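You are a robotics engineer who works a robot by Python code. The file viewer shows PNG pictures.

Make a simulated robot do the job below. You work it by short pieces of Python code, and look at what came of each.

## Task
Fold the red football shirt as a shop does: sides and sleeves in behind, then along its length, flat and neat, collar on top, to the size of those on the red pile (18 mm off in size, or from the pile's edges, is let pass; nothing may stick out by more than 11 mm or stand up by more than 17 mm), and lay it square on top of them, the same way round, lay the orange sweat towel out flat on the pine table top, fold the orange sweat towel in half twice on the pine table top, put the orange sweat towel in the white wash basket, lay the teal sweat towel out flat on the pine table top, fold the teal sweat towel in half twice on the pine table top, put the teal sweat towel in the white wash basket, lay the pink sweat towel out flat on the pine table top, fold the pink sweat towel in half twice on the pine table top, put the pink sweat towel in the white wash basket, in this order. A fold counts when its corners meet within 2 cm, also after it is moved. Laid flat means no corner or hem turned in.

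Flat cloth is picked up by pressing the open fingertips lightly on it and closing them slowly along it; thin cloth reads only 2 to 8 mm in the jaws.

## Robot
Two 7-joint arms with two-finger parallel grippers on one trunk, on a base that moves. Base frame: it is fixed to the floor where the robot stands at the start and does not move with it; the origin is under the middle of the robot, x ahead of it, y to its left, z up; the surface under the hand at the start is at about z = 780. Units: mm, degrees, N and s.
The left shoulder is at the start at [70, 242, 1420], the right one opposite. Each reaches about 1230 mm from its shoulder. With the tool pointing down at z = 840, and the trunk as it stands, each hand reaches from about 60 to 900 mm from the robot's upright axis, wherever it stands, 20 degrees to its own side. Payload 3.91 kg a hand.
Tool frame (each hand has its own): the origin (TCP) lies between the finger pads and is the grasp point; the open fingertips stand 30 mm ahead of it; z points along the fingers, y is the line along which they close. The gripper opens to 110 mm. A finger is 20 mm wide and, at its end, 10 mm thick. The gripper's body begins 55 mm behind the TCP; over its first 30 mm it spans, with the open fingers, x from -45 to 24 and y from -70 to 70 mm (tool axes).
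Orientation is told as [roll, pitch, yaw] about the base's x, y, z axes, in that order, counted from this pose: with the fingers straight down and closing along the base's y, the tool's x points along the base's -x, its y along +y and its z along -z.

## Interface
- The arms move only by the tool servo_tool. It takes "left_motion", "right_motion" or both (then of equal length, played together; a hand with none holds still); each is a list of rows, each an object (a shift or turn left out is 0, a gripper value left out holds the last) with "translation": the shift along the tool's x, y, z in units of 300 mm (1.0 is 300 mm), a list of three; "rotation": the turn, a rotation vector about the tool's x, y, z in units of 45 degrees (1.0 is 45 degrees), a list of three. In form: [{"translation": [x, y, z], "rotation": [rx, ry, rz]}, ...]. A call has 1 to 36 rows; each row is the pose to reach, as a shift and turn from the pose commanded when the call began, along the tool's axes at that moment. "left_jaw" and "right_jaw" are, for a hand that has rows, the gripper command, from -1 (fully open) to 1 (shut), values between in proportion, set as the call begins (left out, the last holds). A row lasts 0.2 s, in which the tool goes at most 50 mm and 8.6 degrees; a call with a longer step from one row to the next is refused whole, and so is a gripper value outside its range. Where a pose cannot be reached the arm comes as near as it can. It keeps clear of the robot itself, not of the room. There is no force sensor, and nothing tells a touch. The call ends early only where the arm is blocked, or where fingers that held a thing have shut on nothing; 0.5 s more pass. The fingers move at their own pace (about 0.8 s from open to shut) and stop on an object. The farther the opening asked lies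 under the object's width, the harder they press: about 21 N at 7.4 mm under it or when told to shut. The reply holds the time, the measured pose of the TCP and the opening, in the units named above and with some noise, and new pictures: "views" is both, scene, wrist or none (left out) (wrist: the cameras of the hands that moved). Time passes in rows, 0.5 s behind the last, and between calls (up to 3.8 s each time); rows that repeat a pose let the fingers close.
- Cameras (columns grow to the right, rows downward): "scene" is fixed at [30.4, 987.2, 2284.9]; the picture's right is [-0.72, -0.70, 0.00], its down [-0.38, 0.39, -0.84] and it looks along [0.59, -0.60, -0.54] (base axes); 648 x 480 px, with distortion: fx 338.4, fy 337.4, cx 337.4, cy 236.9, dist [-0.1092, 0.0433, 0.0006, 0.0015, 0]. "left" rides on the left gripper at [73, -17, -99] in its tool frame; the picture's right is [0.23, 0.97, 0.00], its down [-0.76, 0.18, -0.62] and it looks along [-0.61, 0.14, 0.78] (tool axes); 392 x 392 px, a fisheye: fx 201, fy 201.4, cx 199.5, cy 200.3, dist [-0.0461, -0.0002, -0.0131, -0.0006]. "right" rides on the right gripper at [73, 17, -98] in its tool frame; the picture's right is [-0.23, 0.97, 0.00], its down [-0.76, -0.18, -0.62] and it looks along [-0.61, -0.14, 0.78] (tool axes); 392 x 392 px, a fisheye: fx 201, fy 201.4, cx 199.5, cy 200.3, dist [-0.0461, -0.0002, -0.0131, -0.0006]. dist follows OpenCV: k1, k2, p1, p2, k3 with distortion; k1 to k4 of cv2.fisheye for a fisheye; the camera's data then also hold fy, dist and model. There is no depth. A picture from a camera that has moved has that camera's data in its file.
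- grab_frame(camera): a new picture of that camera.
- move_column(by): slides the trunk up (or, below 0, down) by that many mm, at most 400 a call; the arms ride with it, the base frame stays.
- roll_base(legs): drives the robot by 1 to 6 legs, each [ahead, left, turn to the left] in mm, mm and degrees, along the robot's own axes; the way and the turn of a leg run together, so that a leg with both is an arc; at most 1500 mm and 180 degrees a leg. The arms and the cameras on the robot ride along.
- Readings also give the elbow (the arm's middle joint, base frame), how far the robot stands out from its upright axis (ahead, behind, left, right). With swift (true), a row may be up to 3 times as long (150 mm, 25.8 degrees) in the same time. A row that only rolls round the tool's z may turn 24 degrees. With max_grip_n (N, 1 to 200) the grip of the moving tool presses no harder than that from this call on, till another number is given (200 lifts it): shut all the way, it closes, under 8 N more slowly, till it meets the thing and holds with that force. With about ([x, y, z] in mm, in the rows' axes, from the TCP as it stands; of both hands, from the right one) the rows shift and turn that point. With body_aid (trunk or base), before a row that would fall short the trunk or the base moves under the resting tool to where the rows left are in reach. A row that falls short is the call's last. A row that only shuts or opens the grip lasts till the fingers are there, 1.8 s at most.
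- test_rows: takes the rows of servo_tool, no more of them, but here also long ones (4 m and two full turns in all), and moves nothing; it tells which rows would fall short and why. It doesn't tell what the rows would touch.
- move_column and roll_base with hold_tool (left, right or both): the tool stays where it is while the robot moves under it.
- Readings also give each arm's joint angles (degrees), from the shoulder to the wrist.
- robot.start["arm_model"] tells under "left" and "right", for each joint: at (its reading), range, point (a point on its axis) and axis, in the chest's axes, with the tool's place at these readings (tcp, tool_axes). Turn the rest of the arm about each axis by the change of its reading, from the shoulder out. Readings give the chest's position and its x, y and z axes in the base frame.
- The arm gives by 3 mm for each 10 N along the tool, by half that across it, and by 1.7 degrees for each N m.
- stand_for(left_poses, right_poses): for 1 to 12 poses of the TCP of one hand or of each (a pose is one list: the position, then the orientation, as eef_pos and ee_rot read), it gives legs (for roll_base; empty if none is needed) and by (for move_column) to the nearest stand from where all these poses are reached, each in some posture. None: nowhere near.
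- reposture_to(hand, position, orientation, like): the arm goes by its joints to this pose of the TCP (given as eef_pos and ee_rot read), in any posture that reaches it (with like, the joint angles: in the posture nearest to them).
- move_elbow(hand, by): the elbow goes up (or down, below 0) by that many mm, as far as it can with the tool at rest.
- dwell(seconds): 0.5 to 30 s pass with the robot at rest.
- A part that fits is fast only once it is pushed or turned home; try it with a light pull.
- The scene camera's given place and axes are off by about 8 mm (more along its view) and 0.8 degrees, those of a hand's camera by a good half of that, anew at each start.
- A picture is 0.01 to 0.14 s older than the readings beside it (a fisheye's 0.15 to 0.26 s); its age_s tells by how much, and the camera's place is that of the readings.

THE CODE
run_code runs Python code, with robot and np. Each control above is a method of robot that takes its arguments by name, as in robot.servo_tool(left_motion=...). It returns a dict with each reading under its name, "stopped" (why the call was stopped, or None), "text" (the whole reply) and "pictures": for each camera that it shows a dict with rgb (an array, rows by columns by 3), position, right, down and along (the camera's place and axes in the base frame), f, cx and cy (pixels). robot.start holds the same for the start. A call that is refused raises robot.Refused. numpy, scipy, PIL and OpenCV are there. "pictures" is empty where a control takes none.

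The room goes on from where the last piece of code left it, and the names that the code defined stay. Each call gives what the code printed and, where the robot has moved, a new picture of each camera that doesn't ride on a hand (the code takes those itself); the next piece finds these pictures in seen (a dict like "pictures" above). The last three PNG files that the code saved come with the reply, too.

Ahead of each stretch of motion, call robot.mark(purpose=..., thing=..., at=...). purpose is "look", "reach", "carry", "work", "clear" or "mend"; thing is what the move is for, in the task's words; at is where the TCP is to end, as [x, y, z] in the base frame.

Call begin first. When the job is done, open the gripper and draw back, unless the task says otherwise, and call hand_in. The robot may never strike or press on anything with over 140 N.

Request:
begin()

```text
The code runs in /workdir/runs/start0.
time_s: 0.0
left_eef_pos: [769.1, 460.2, 998.2]
left_ee_rot: [-0.1, 0.1, -0.1]
left_width: 109.9
left_joint angles: [36.1, 52.2, -37.9, 95.5, 60.4, -96.5, 26.9]
left_elbow: [300.0, 656.0, 1155.0]
right_eef_pos: [754.6, -98.3, 998.8]
right_ee_rot: [-0.1, 0.0, 0.0]
right_width: 109.9
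right_joint angles: [63.8, 35.7, -79.6, 100.3, 67.9, -88.2, 63.0]
right_elbow: [486.0, -529.0, 1223.0]
trunk travel left (down, up): [-865.0, 75.0]
robot x, y, heading: [1.5, -1.8, -0.0]
stands out: [820.0, 270.0, 760.0, 610.0]
chest position: [13.5, 2.6, 1419.6]
chest axes: [[1.0, 0.0, -0.0095], [0.0, 1.0, -0.0018], [0.0095, 0.0018, 1.0]]
at 0 s; pictures: scene
```

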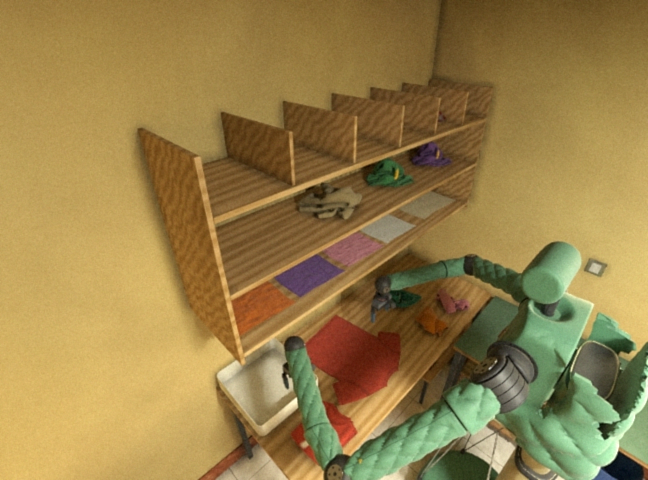

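```python
import numpy as np, cv2, json
from PIL import Image
print({k:(v if k not in('pictures',) else list(v)) for k,v in robot.start.items()})
def save(p,name,s=2):
    im=Image.fromarray(p['rgb']); im=im.resize((int(im.width*s),int(im.height*s)),Image.LANCZOS); im.save(name)
P={}
for c in ['scene','left','right']:
    r=robot.grab_frame(camera=c)
    P[c]=r['pictures'][c]
    print({k:v for k,v in P[c].items() if k!='rgb'})
    save(P[c],c+'.png',2.5)
```

```text
{'stopped': None, 'text': 'time_s: 0.0\nleft_eef_pos: [769.1, 460.2, 998.2]\nleft_ee_rot: [-0.1, 0.1, -0.1]\nleft_width: 109.9\nleft_joint angles: [36.1, 52.2, -37.9, 95.5, 60.4, -96.5, 26.9]\nleft_elbow: [300.0, 656.0, 1155.0]\nright_eef_pos: [754.6, -98.3, 998.8]\nright_ee_rot: [-0.1, 0.0, 0.0]\nright_width: 109.9\nright_joint angles: [63.8, 35.7, -79.6, 100.3, 67.9, -88.2, 63.0]\nright_elbow: [486.0, -529.0, 1223.0]\ntrunk travel left (down, up): [-865.0, 75.0]\nrobot x, y, heading: [1.5, -1.8, -0.0]\nstands out: [820.0, 270.0, 760.0, 610.0]\nchest position: [13.5, 2.6, 1419.6]\nchest axes: [[1.0, 0.0, -0.0095], [0.0, 1.0, -0.0018], [0.0095, 0.0018, 1.0]]', 'time_s': 0.0, 'left_eef_pos': [769.1, 460.2, 998.2], 'left_ee_rot': [-0.1, 0.1, -0.1], 'left_width': 109.9, 'left_joint angles': [36.1, 52.2, -37.9, 95.5, 60.4, -96.5, 26.9], 'left_elbow': [300.0, 656.0, 1155.0], 'right_eef_pos': [754.6, -98.3, 998.8], 'right_ee_rot': [-0.1, 0.0, 0.0], 'right_width': 109.9, 'right_joint angles': [63.8, 35.7, -79.6, 100.3, 67.9, -88.2, 63.0], 'right_elbow': [486.0, -529.0, 1223.0], 'trunk travel left (down, up)': [-865.0, 75.0], 'robot x, y, heading': [1.5, -1.8, -0.0], 'stands out': [820.0, 270.0, 760.0, 610.0], 'chest position': [13.5, 2.6, 1419.6], 'chest axes': [[1.0, 0.0, -0.0095], [0.0, 1.0, -0.0018], [0.0095, 0.0018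, 1.0]], 'pictures': ['scene', 'right', 'left'], 'arm_model': {'left': {'at': [36.14, 52.16, -37.95, 95.49, 60.42, -96.51, 26.93], 'range': [[-66.0, 170.0], [-23.0, 147.0], [-147.0, 147.0], [2.0, 144.0], [-164.0, 164.0], [-115.0, 115.0], [-172.0, 172.0]], 'point': [[56.5, 153.3, 1.6], [56.5, 239.9, 1.7], [116.0, 368.2, -77.8], [289.0, 653.4, -260.5], [446.9, 609.2, -258.0], [746.7, 456.0, -214.7], [747.7, 456.2, -269.7]], 'axis': [[0.0, -1.0, -0.0018], [0.802, -0.0011, 0.5974], [-0.3665, -0.7906, 0.4906], [-0.1211, -0.4822, -0.8676], [-0.8832, 0.4513, -0.1275], [-0.4538, -0.891, -0.0103], [-0.0174, -0.0027, 0.9998]], 'slides': [False, False, False, False, False, False, False], 'tcp': [750.0, 456.5, -404.7], 'tool_axes': [[-0.9998, 0.0011, -0.0174], [0.001, 1.0, 0.0027], [0.0174, 0.0027, -0.9998]]}, 'right': {'at': [63.82, 35.74, -79.65, 100.34, 67.93, -88.23, 63.01], 'range': [[-66.0, 170.0], [-23.0, 147.0], [-147.0, 147.0], [2.0, 144.0], [-164.0, 164.0], [-115.0, 115.0], [-172.0, 172.0]], 'point': [[56.5, -158.5, 1.0], [56.5, -245.1, 0.9], [175.3, -339.8, -56.3], [474.4, -531.0, -192.8], [577.8, -404.7, -209.5], [732.1, -102.4, -216.4], [733.1, -102.3, -271.4]], 'axis': [[0.0, -1.0, -0.0018], [-0.4326, 0.0016, -0.9016], [0.7318, -0.5834, -0.3522], [0.3309, -0.1476, 0.932], [0.4547, 0.8904, -0.0205], [0.8907, -0.4544, 0.015], [0.0181, 0.0025, -0.9998]], 'slides': [False, False, False, False, False, False, False], 'tcp': [735.5, -102.0, -406.4], 'tool_axes': [[-0.9998, 0.0007, -0.0181], [0.0006, 1.0, 0.0025], [0.0181, 0.0025, -0.9998]]}}}
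{'position': array([  30.4,  987.2, 2284.9]), 'right': array([-0.7165, -0.6976,  0.    ]), 'down': array([-0.3759,  0.386 , -0.8424]), 'along': array([ 0.5877, -0.6036, -0.5388]), 'f': 338.4, 'cx': 337.4, 'cy': 236.9, 'fy': 337.4, 'dist': array([-0.1092,  0.0433,  0.0006,  0.0015,  0.    ]), 'model': 'radial', 'age_s': 0.076}
{'position': array([ 695.9,  443.1, 1097.3]), 'right': array([-2.274e-01,  9.738e-01,  6.000e-04]), 'down': array([0.7622, 0.1776, 0.6226]), 'along': array([ 0.6061,  0.1421, -0.7825]), 'f': 201.0, 'cx': 199.5, 'cy': 200.3, 'fy': 201.4, 'dist': array([-0.0461, -0.0002, -0.0131, -0.0006]), 'model': 'fisheye', 'age_s': 0.234}
{'position': array([ 680.9,  -81.3, 1097. ]), 'right': array([2.269e-01, 9.739e-01, 1.000e-04]), 'down': array([ 0.7618, -0.1777,  0.6231]), 'along': array([ 0.6068, -0.1413, -0.7822]), 'f': 201.0, 'cx': 199.5, 'cy': 200.3, 'fy': 201.4, 'dist': array([-0.0461, -0.0002, -0.0131, -0.0006]), 'model': 'fisheye', 'age_s': 0.216}
at 0 s; pictures: scene.png, left.png, right.png
```

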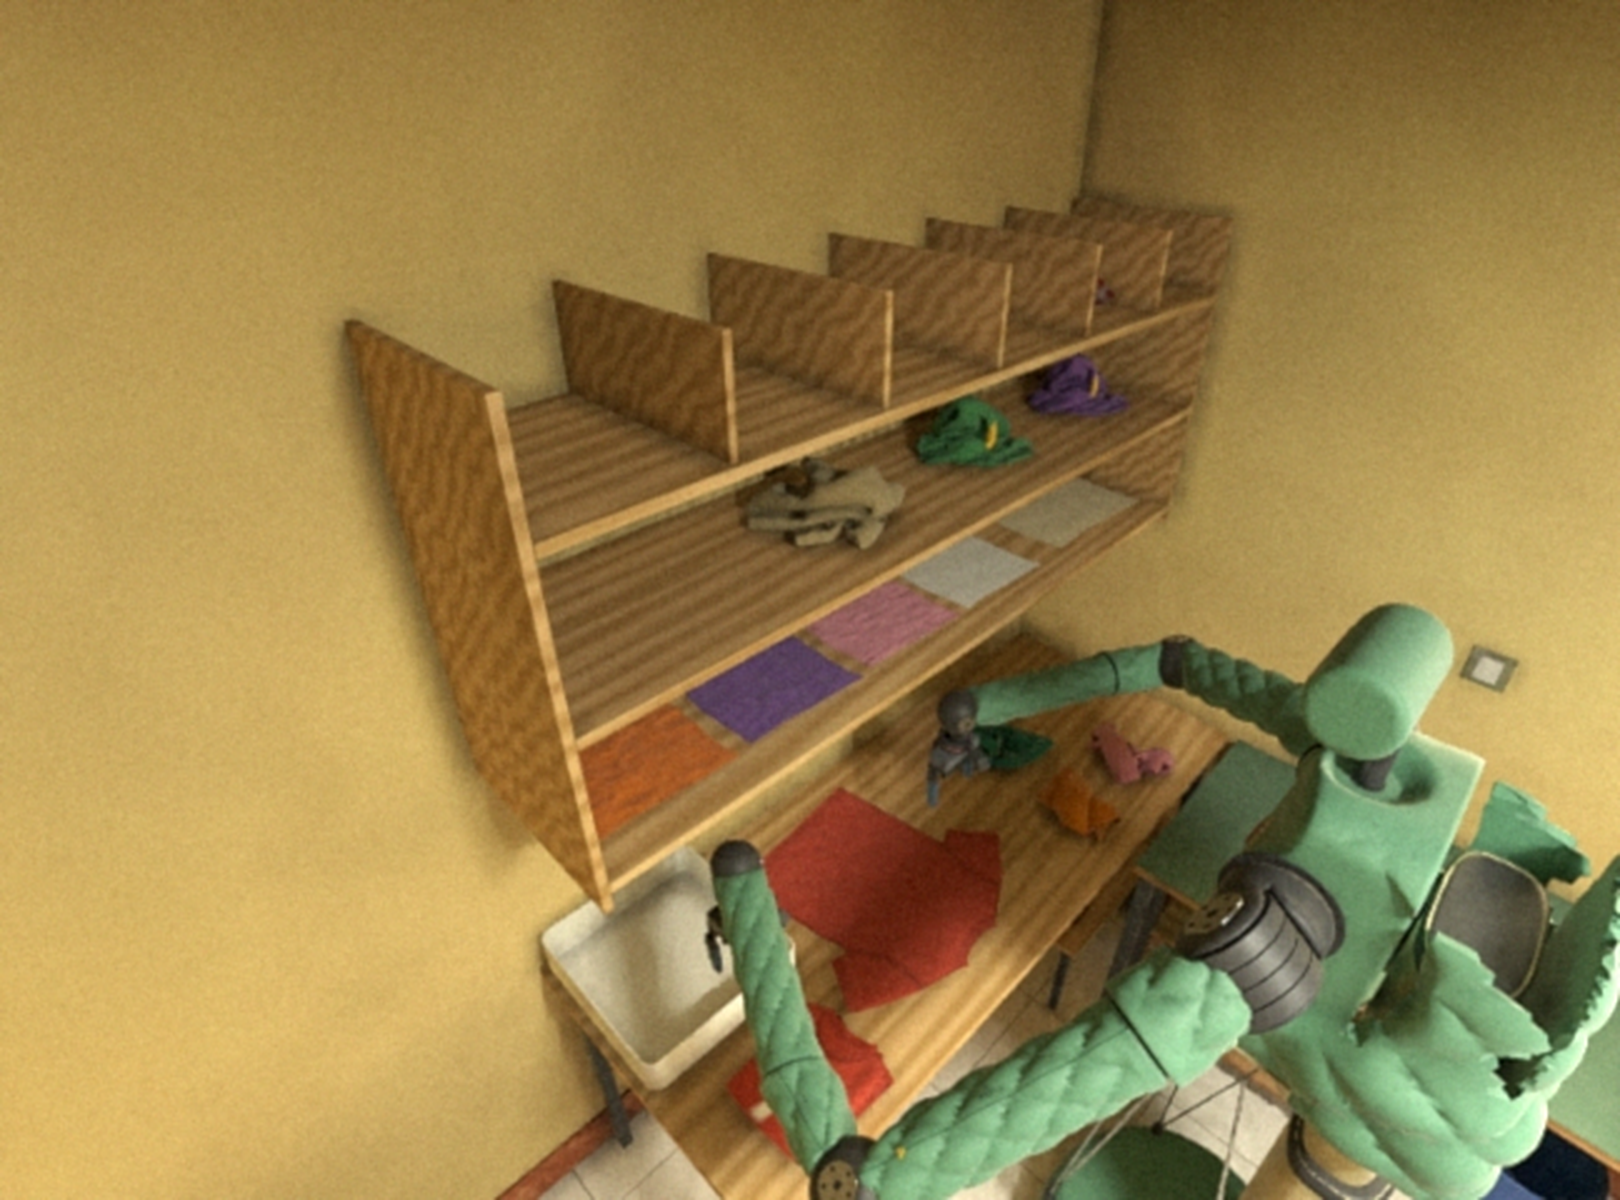

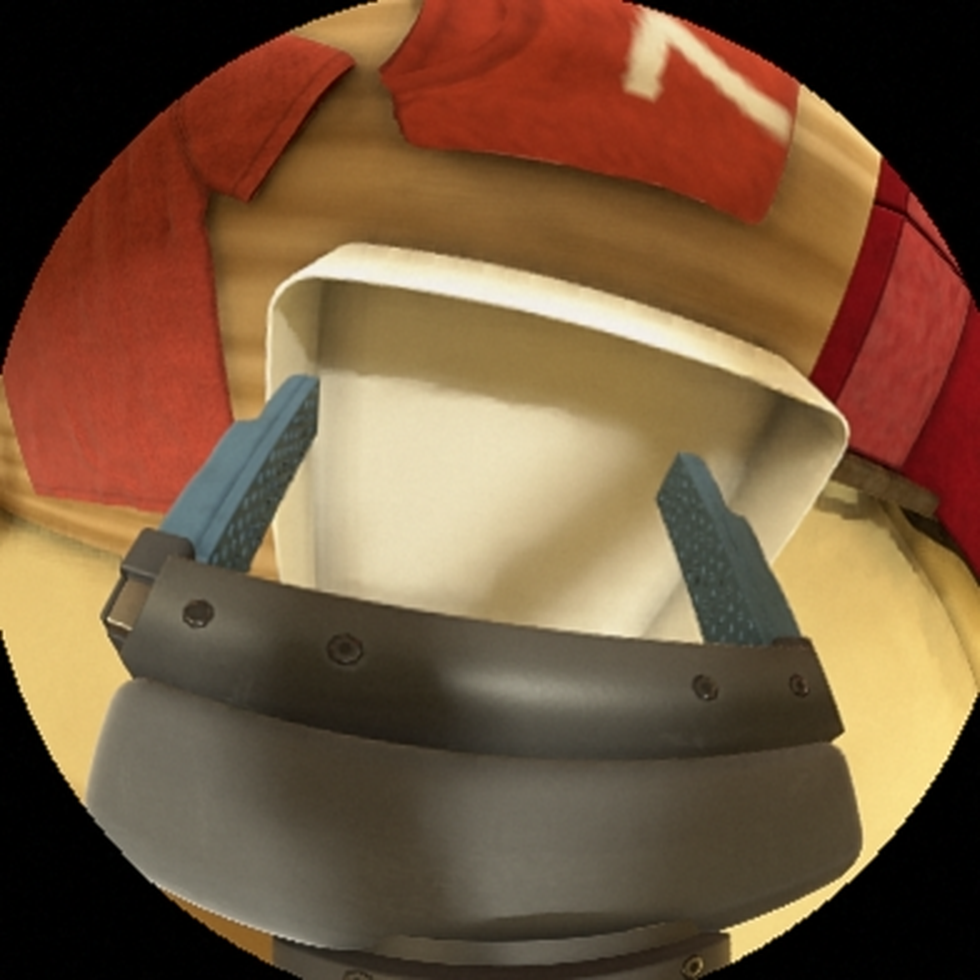

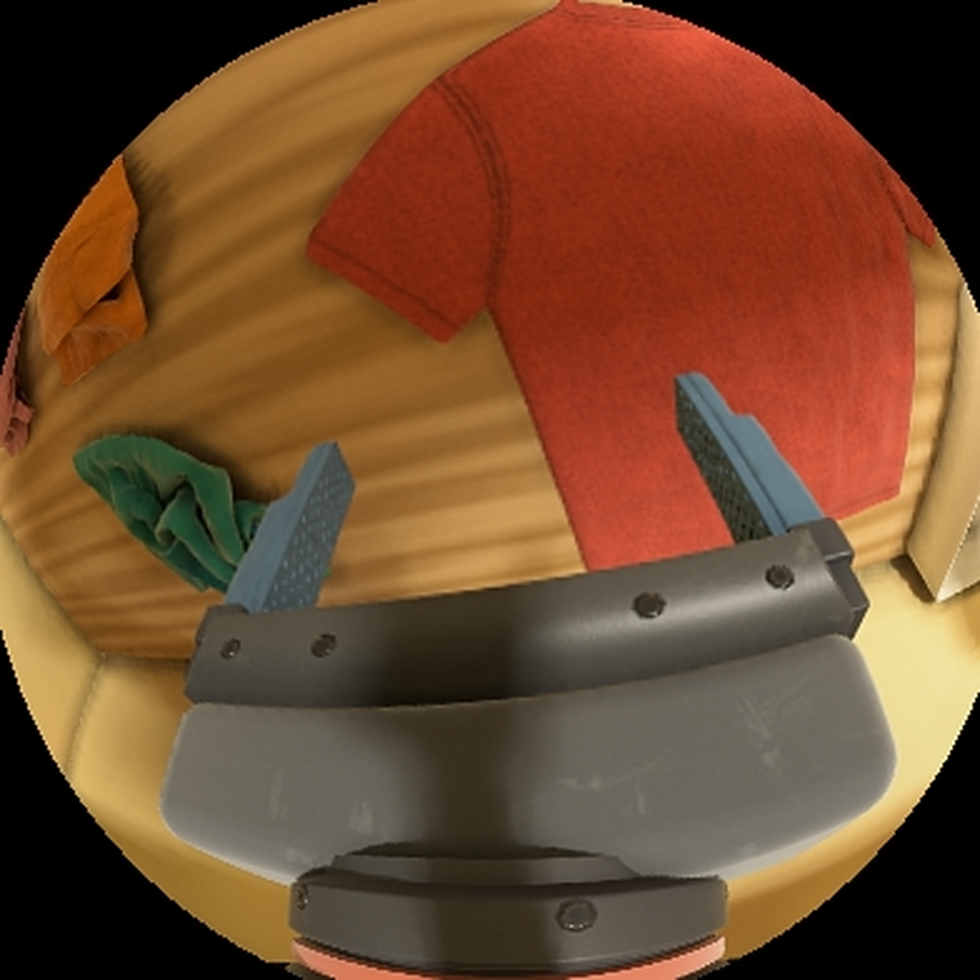

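```python
def proj(p,X):
    X=np.asarray(X,float); d=X-np.array(p['position'])
    x=d@np.array(p['right']); y=d@np.array(p['down']); z=d@np.array(p['along'])
    k=p['dist']
    if p['model']=='fisheye':
        r=np.hypot(x,y)+1e-9; th=np.arctan2(r,z)
        td=th*(1+k[0]*th**2+k[1]*th**4+k[2]*th**6+k[3]*th**8)
        u=p['f']*td*x/r+p['cx']; v=p['fy']*td*y/r+p['cy']
        bad=th>1.35
    else:
        a=x/z;b=y/z;r2=a*a+b*b
        s=1+k[0]*r2+k[1]*r2**2+k[4]*r2**3
        u=p['f']*(a*s+2*k[2]*a*b+k[3]*(r2+2*a*a))+p['cx']; v=p['fy']*(b*s+k[2]*(r2+2*b*b)+2*k[3]*a*b)+p['cy']
        bad=(z<=0)|(r2>2.5)
    u=np.where(bad,-1e4,u); v=np.where(bad,-1e4,v)
    return np.stack([u,v],-1)
def ray(p,uv):
    uv=np.asarray(uv,float).reshape(-1,1,2)
    K=np.array([[p['f'],0,p['cx']],[0,p['fy'],p['cy']],[0,0,1.]])
    if p['model']=='fisheye':
        a=(uv[:,0,0]-p['cx'])/p['f']; b=(uv[:,0,1]-p['cy'])/p['fy']; td=np.hypot(a,b)+1e-12; th=td.copy(); k=p['dist']
        for _ in range(30):
            f=th*(1+k[0]*th**2+k[1]*th**4+k[2]*th**6+k[3]*th**8)-td
            th-=f/(1+3*k[0]*th**2+5*k[1]*th**4+7*k[2]*th**6+9*k[3]*th**8)
        c=np.stack([np.sin(th)*a/td,np.sin(th)*b/td,np.cos(th)],-1)
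    else:
        n=cv2.undistortPoints(uv,K,np.array(p['dist']))[:,0]
        c=np.c_[n,np.ones(len(n))]; c/=np.linalg.norm(c,axis=1)[:,None]
    return c@np.array([p['right'],p['down'],p['along']])
def unproj(p,uv,z=780):
    d=ray(p,uv); o=np.array(p['position'])
    return o+d*((z-o[2])/d[:,2])[:,None]
def ortho(p,xr,yr,z=780,s=1.0,grid=100,name=None):
    # image: up=+x, left=+y
    xs=np.arange(xr[1],xr[0],-1/s); ys=np.arange(yr[1],yr[0],-1/s)
    Y,X=np.meshgrid(ys,xs); uv=proj(p,np.stack([X,Y,np.full_like(X,z)],-1)).astype(np.float32)
    im=cv2.remap(p['rgb'],uv[...,0],uv[...,1],cv2.INTER_CUBIC)
    if grid:
        im=drawgrid(im,xr,yr,s,grid)
    if name: Image.fromarray(im).save(name)
    return im
def drawgrid(im,xr,yr,s,grid):
    im=np.ascontiguousarray(im); ov=im.copy()
    for x in range(int(np.ceil(xr[0]/grid))*grid,int(xr[1])+1,grid):
        r=int(round((xr[1]-x)*s)); cv2.line(ov,(0,r),(im.shape[1],r),(255,255,255),1)
    for y in range(int(np.ceil(yr[0]/grid))*grid,int(yr[1])+1,grid):
        c=int(round((yr[1]-y)*s)); cv2.line(ov,(c,0),(c,im.shape[0]),(255,255,255),1)
    im=cv2.addWeighted(ov,.3,im,.7,0)
    for x in range(int(np.ceil(xr[0]/grid))*grid,int(xr[1])+1,grid):
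        r=int(round((xr[1]-x)*s)); cv2.putText(im,str(x),(2,r-2),0,.45,(0,255,255),1,cv2.LINE_AA)
    for y in range(int(np.ceil(yr[0]/grid))*grid,int(yr[1])+1,grid):
        c=int(round((yr[1]-y)*s)); cv2.putText(im,str(y),(c+2,12),0,.45,(0,255,255),1,cv2.LINE_AA)
    return im
def avg(c,n=6):
    ps=[robot.grab_frame(camera=c)['pictures'][c] for _ in range(n)]
    p=dict(ps[-1]); p['rgb']=np.mean([q['rgb'].astype(float) for q in ps],0).round().astype(np.uint8)
    for k in ['position','right','down','along']: p[k]=np.mean([q[k] for q in ps],0)
    return p
P0={c:avg(c) for c in ['scene','left','right']}
ortho(P0['scene'],(200,1200),(-1000,900),780,0.85,name='o1.png')
ortho(P0['left'],(200,1200),(-400,900),780,1,name='o2.png')
ortho(P0['right'],(200,1200),(-900,500),780,1,name='o3.png');
print(robot.grab_frame(camera='scene')['text'])
```

```text
taken
at 0 s; pictures: o1.png, o2.png, o3.png
```

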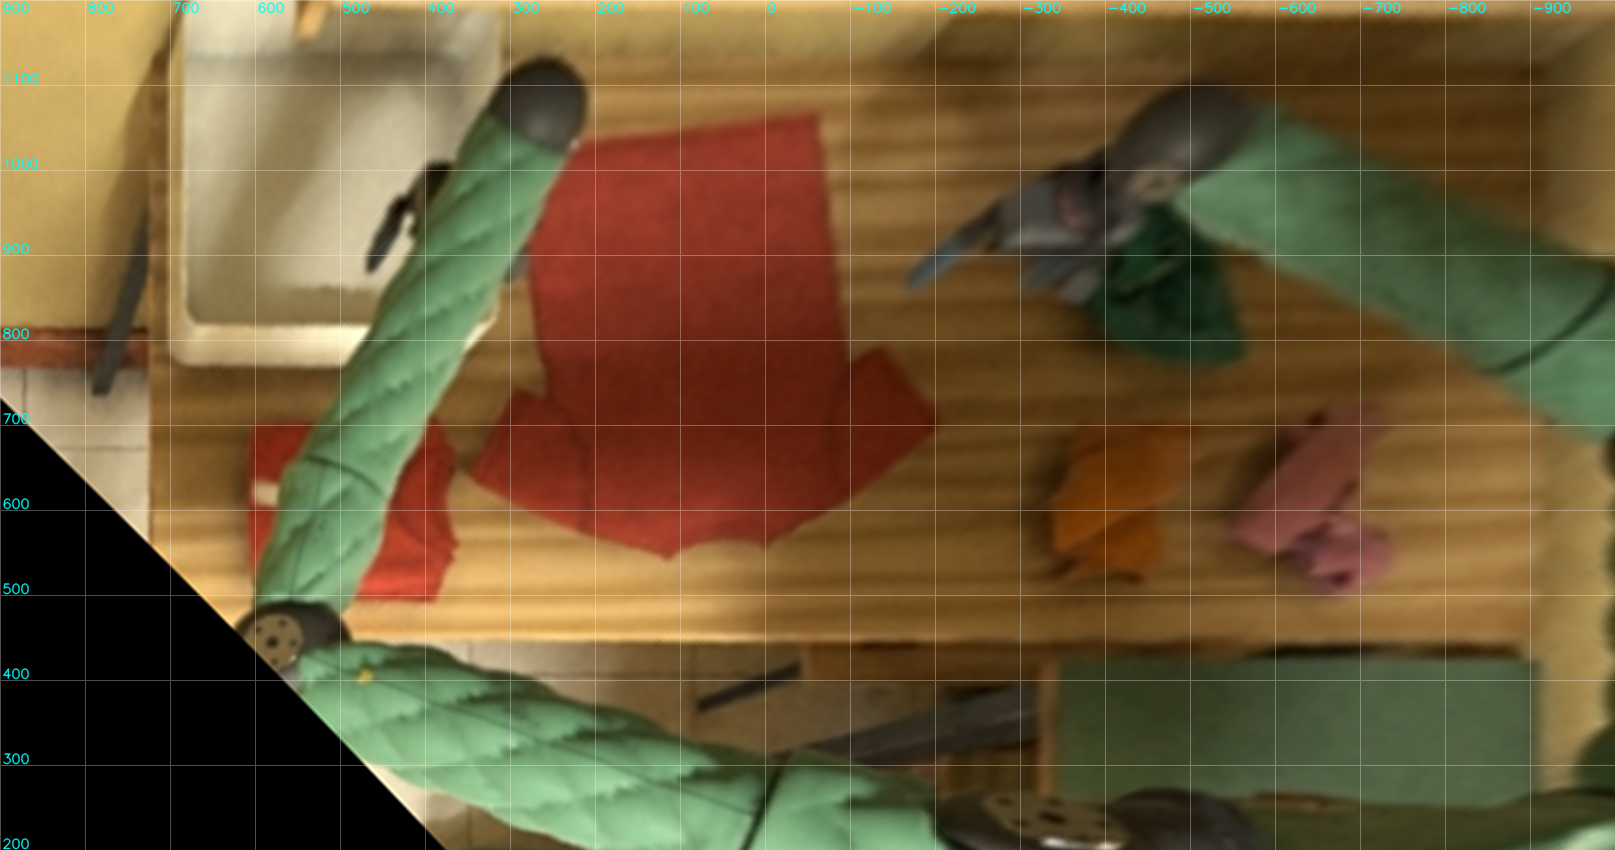

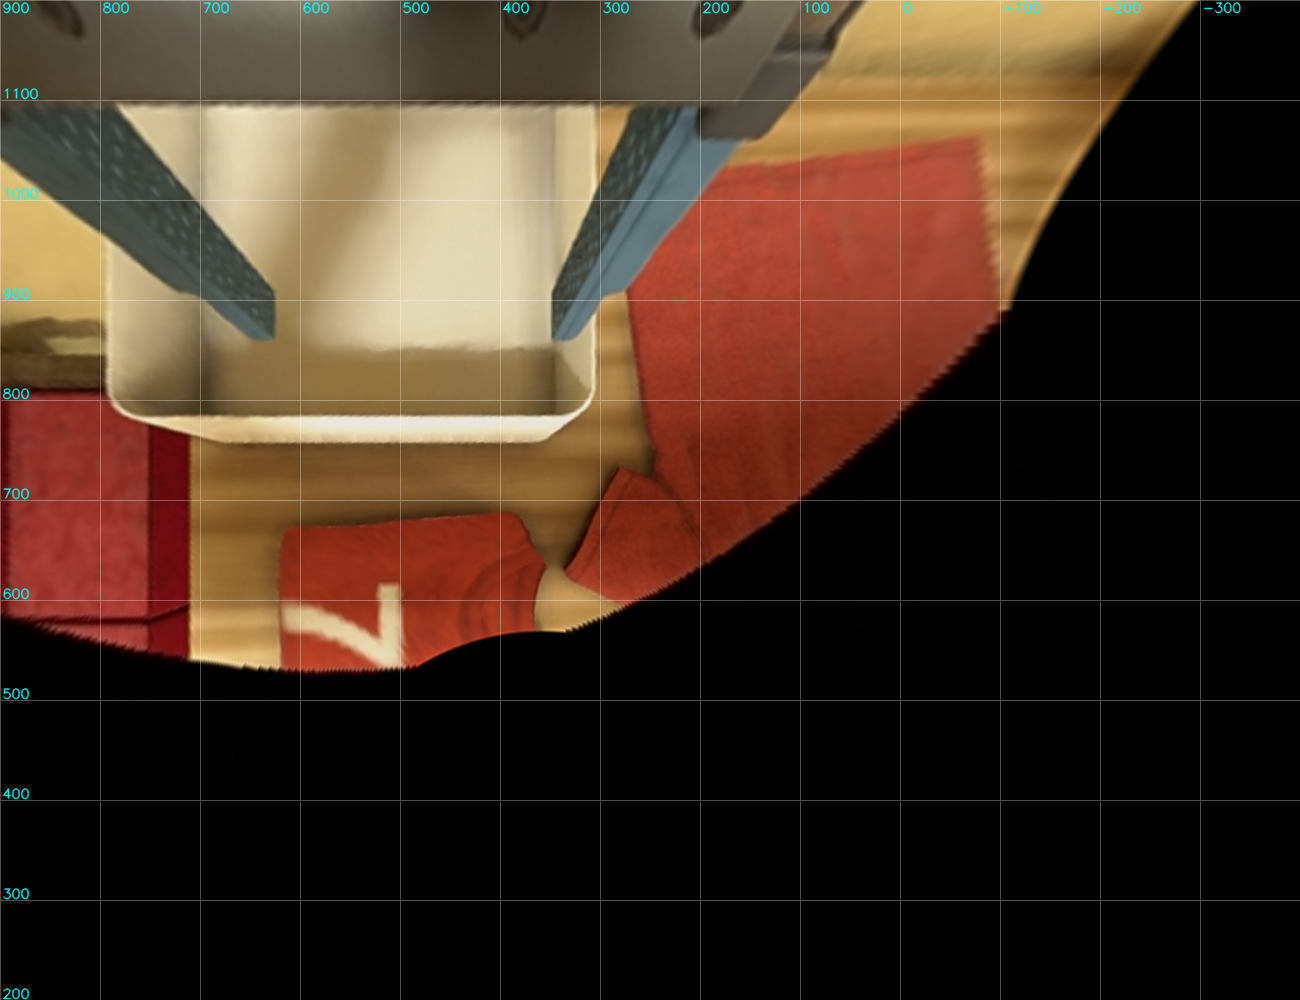

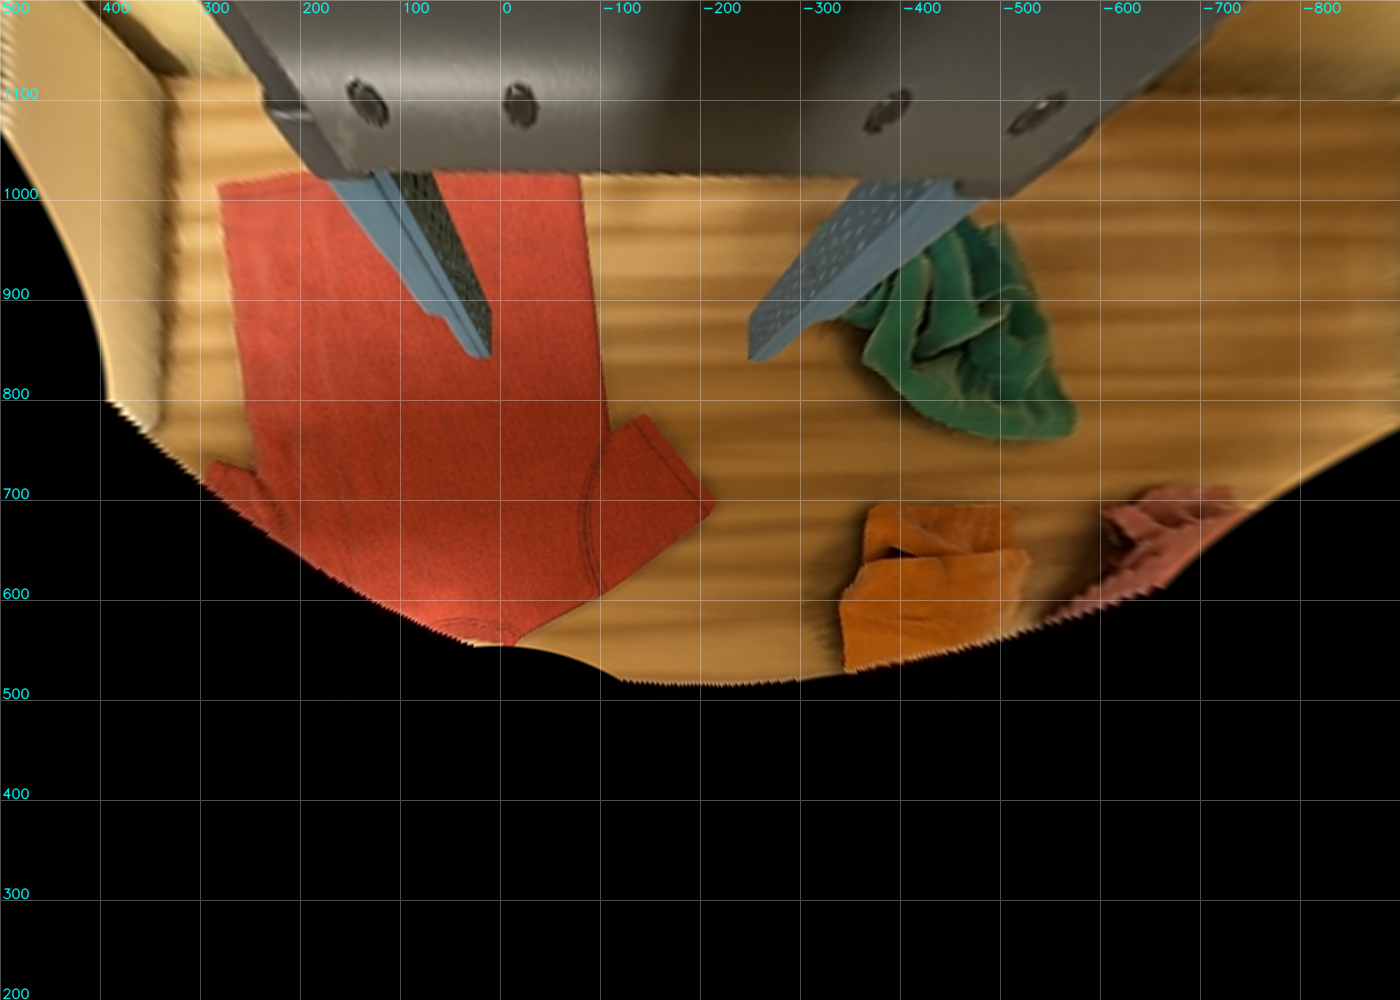

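```python
S=P0['scene']
def onplane(p,uv,ax,val):
    d=ray(p,uv); o=np.array(p['position']); return o+d*((val-o[ax])/d[:,ax])[:,None]
a=onplane(S,np.array([[478,770],[348,322]])/2.5,0,1135); print(a)
print(onplane(S,np.array([[607,908],[495,396],[575,745],[537,555]])/2.5,1,a[:,1].mean()))
def crop(p,box,s,name):
    im=Image.fromarray(p['rgb']).crop(box); im=im.resize((im.width*s,im.height*s),Image.BICUBIC); im.save(name)
crop(S,(200,290,420,480),6,'c1.png')
crop(P0['left'],(90,0,392,200),5,'c2.png')
crop(S,(360,250,520,370),8,'c3.png')
def tri(obs):
    A=np.zeros((3,3));b=np.zeros(3)
    for p,uv in obs:
        d=ray(p,uv)[0];M=np.eye(3)-np.outer(d,d);A+=M;b+=M@np.array(p['position'])
    X=np.linalg.solve(A,b)
    return X.round(1),[np.round(proj(p,X)-uv,1) for p,uv in obs]
print(tri([(S,np.array([652,1063])/2.5),(P0['left'],np.array([838,418])/2.5)]))
```

```text
[[1135.          704.68507686 1319.03699261]
 [1135.          695.54754257 2040.06223854]]
[[ 758.58249316  700.11630972 1318.31181161]
 [ 732.63634633  700.11630972 2043.02666887]
 [ 729.6709467   700.11630972 1637.89730873]
 [ 715.05294882  700.11630972 1889.93707227]]
(array([770.1, 687. , 861.4]), [array([1.2, 1.1]), array([-0.3,  4.2])])
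at 0 s; pictures: c1.png, c2.png, c3.png
```

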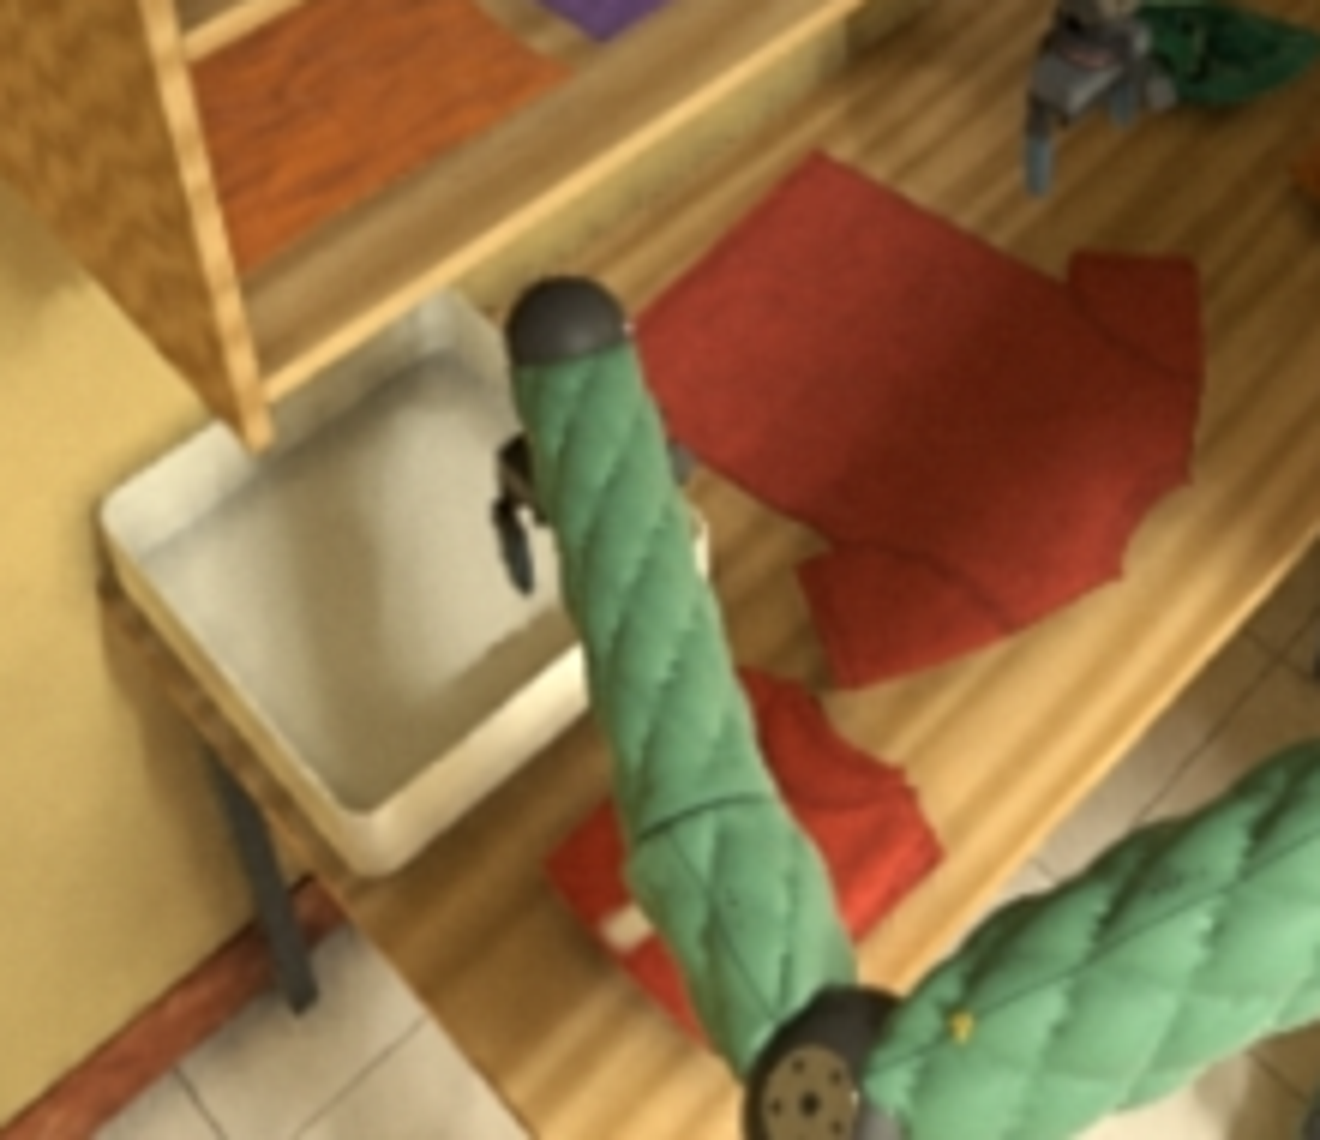

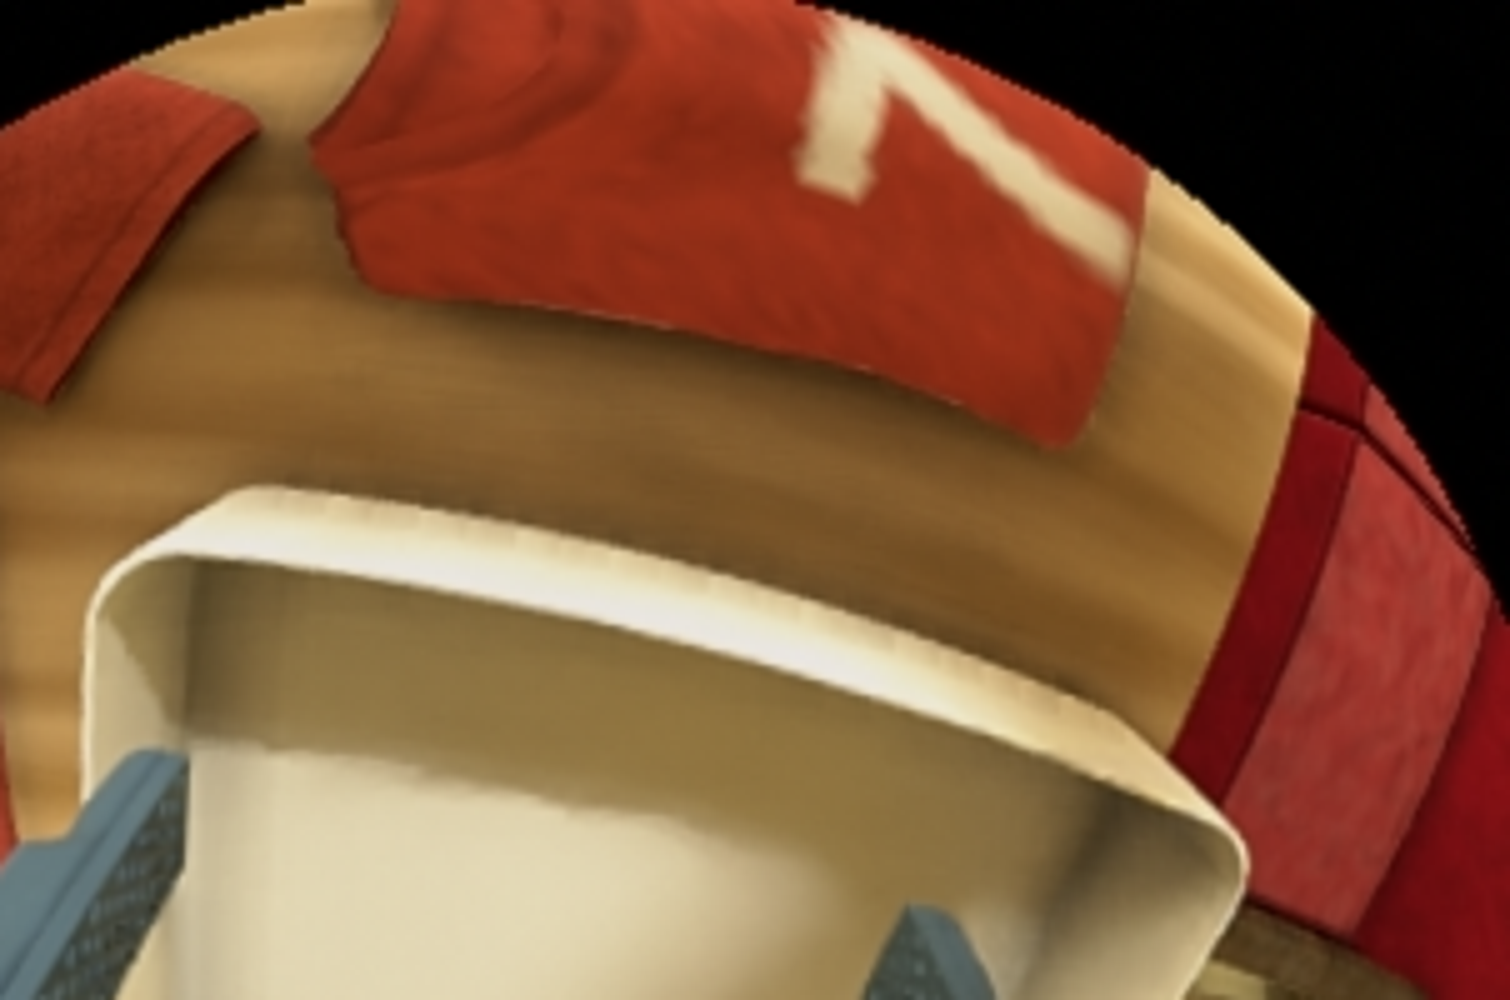

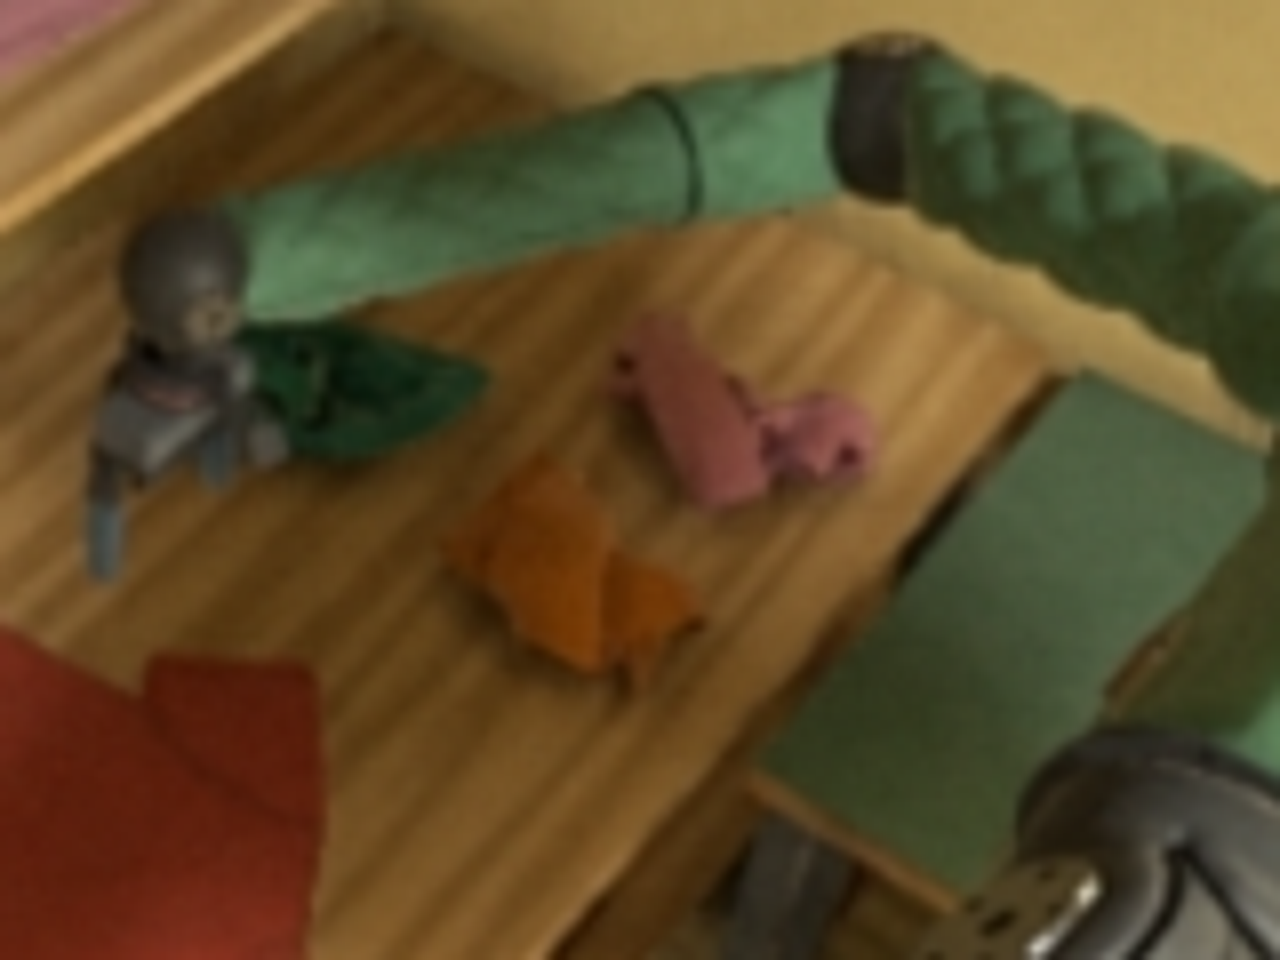

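```python
from scipy.spatial.transform import Rotation as Rot, Slerp
R0=np.diag([-1.,1,-1])
def rpy2R(e): return Rot.from_euler('xyz',e,degrees=True).as_matrix()@R0
def R2rpy(R): return Rot.from_matrix(R@R0.T).as_euler('xyz',degrees=True)
crop(S,(380,280,648,480),5,'c1.png')
ortho(S,(-400,1200),(-1000,900),0,0.6,name='o1.png')
print(robot.stand_for(left_poses=[[1010,275,810,0,0,7],[1060,-70,810,0,0,7]],right_poses=[[632,330,810,0,0,7],[696,-210,810,0,0,7]]))
def rowof(p0,Ra,p,R):
    return {'translation':(Ra.T@(np.array(p,float)-p0)/300).tolist(),'rotation':(Rot.from_matrix(Ra.T@R).as_rotvec(degrees=True)/45).tolist()}
st=robot.start
CMD={h:[np.array(st[h+'_eef_pos']),rpy2R(st[h+'_ee_rot'])] for h in('left','right')}
r=robot.test_rows(left_motion=[rowof(*CMD['left'],[1010,275,810],rpy2R([0,0,7]))],right_motion=[rowof(*CMD['right'],[632,330,810],rpy2R([0,0,7]))])
print(r)
```

```text
{'stopped': None, 'text': 'legs: [[225.0, -75.0, 0.0]]\nby: -200.0', 'legs': [[225.0, -75.0, 0.0]], 'by': -200.0, 'pictures': {}}
{'stopped': None, 'text': 'every row is in reach', 'every row is in reach': '', 'pictures': {}}
at 0 s; pictures: scene, c1.png, o1.png
```

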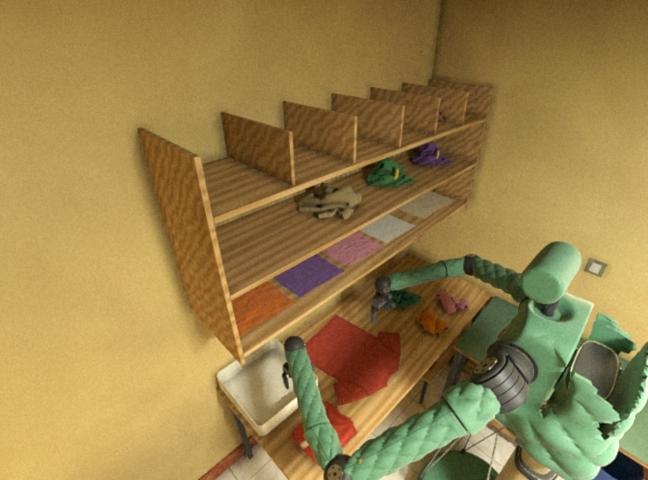

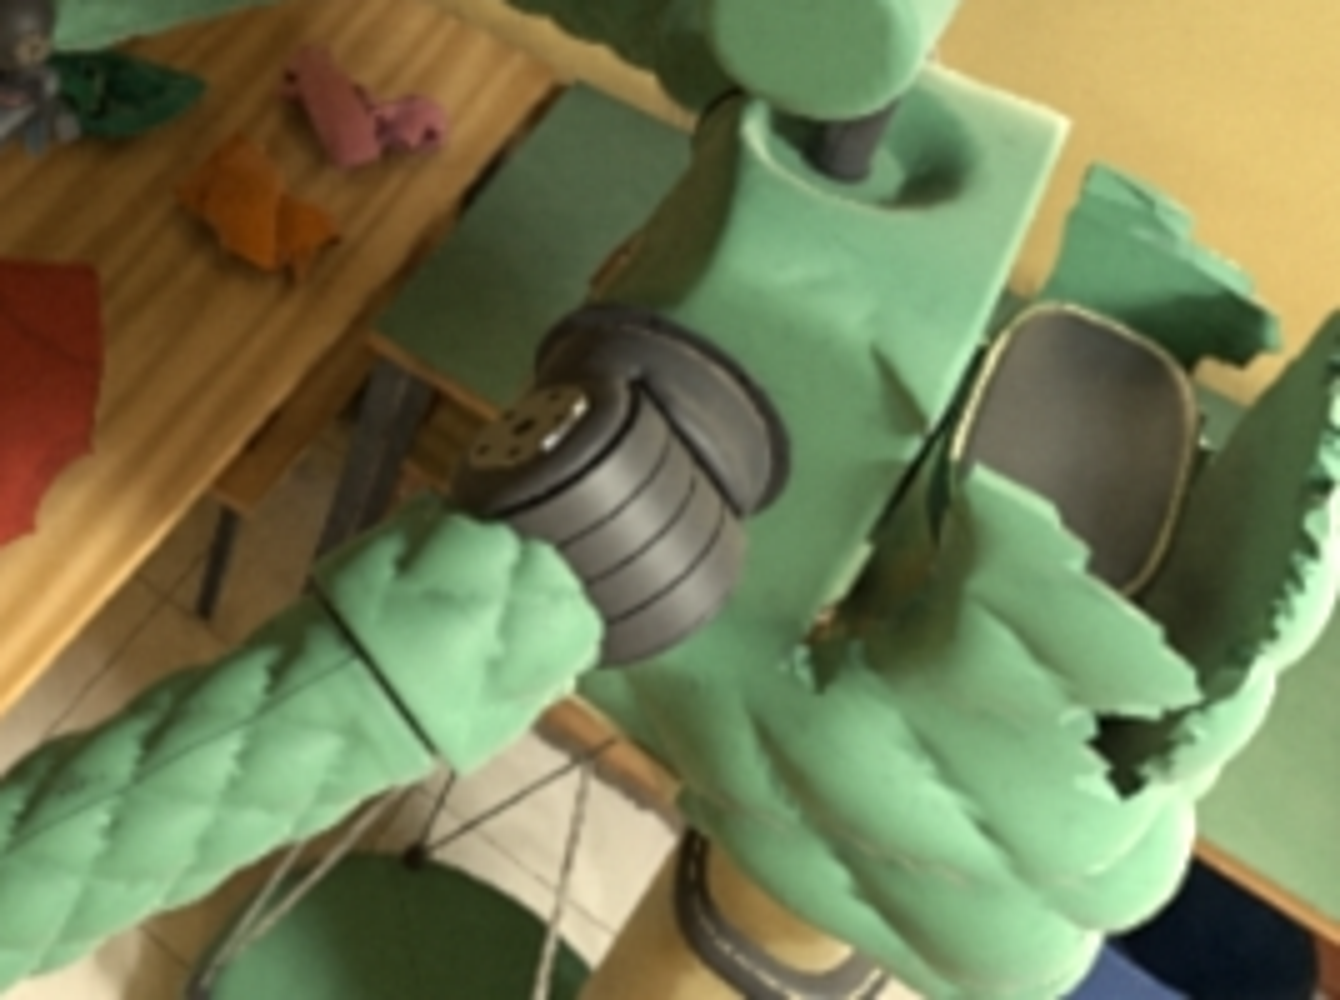

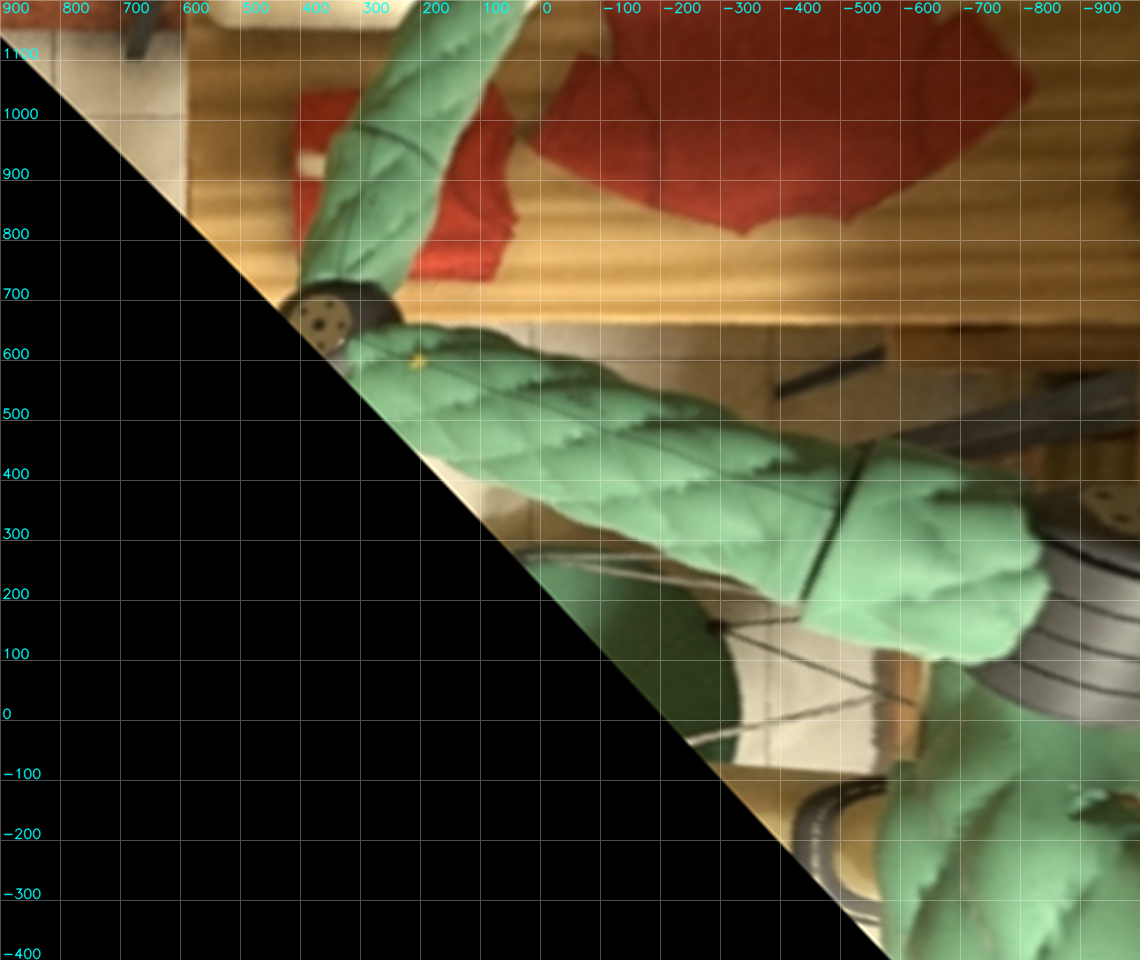

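```python
LOG=[]   # all pictures with tool poses
LAST=dict(robot.start)
def upd(r):
    global LAST
    if 'left_eef_pos' in r: LAST=r
    return r
def show(r=None):
    r=r or LAST
    for h in('left','right'):
        print(h,r[h+'_eef_pos'],r[h+'_ee_rot'],'w',r[h+'_width'],'cmd',CMD[h][0].round(1),R2rpy(CMD[h][1]).round(1),'elb',r[h+'_elbow'],'q',r[h+'_joint angles'])
    print('t',r['time_s'],'stopped',r['stopped'],'base',r['robot x, y, heading'],'chest',r['chest position'])
def resync(hs=('left','right')):
    for h in hs: CMD[h]=[np.array(LAST[h+'_eef_pos'],float),rpy2R(LAST[h+'_ee_rot'])]
def snap(cams=('scene','left','right'),n=5,tag=''):
    out={}
    for c in cams:
        p=avg(c,n); p['cam']=c; p['tag']=tag
        if c!='scene': p['tcp']=np.array(LAST[c+'_eef_pos']); p['R']=rpy2R(LAST[c+'_ee_rot']); p['w']=LAST[c+'_width']
        LOG.append(p); out[c]=p
    return out
A0=snap(tag='start')
robot.mark(purpose='reach',thing='red football shirt',at=[1045,-55,815])
r=upd(robot.roll_base(legs=[[110,0,0]])); show()
A1=snap(tag='base')
r=upd(robot.move_column(by=-70)); show()
A2=snap(tag='col')
resync()
for h in('left','right'):
    p=A0[h]
    pts=np.array([[sx*10,sy*55,30] for sy in(-1,1) for sx in(1,-1)])
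    print(h,(proj(p,p['tcp']+pts@p['R'].T)*2.5).round(0).tolist())
save(A1['left'],'c1.png',2.5); save(A1['right'],'c2.png',2.5)
```

```text
left [883.4, 460.0, 997.6] [-0.1, 0.2, -0.1] w 109.9 cmd [769.1 460.2 998.2] [-0.1  0.1 -0.1] elb [414.0, 655.0, 1155.0] q [36.2, 52.1, -38.0, 95.4, 60.5, -96.6, 26.9]
right [869.0, -98.0, 997.9] [-0.1, 0.2, 0.0] w 109.9 cmd [754.6 -98.3 998.8] [-0.1  0.   0. ] elb [600.0, -528.0, 1223.0] q [63.8, 35.7, -79.7, 100.2, 68.0, -88.3, 63.0]
t 2.4 stopped None base [115.9, -3.5, 0.0] chest [127.8, 2.6, 1419.5]
left [882.4, 459.9, 929.1] [-0.1, 0.1, -0.1] w 109.9 cmd [769.1 460.2 998.2] [-0.1  0.1 -0.1] elb [414.0, 655.0, 1085.0] q [36.2, 52.0, -37.9, 95.4, 60.4, -96.7, 26.9]
right [867.8, -98.4, 929.5] [-0.1, 0.1, 0.0] w 109.9 cmd [754.6 -98.3 998.8] [-0.1  0.   0. ] elb [600.0, -528.0, 1154.0] q [63.9, 35.7, -79.6, 100.3, 68.0, -88.3, 63.0]
t 3.8 stopped None base [115.9, -3.5, 0.0] chest [126.1, 2.5, 1349.8]
left [[321.0, 365.0], [318.0, 424.0], [676.0, 439.0], [652.0, 488.0]]
right [[321.0, 442.0], [345.0, 491.0], [677.0, 368.0], [680.0, 426.0]]
at 4 s; pictures: scene, c1.png, c2.png
```

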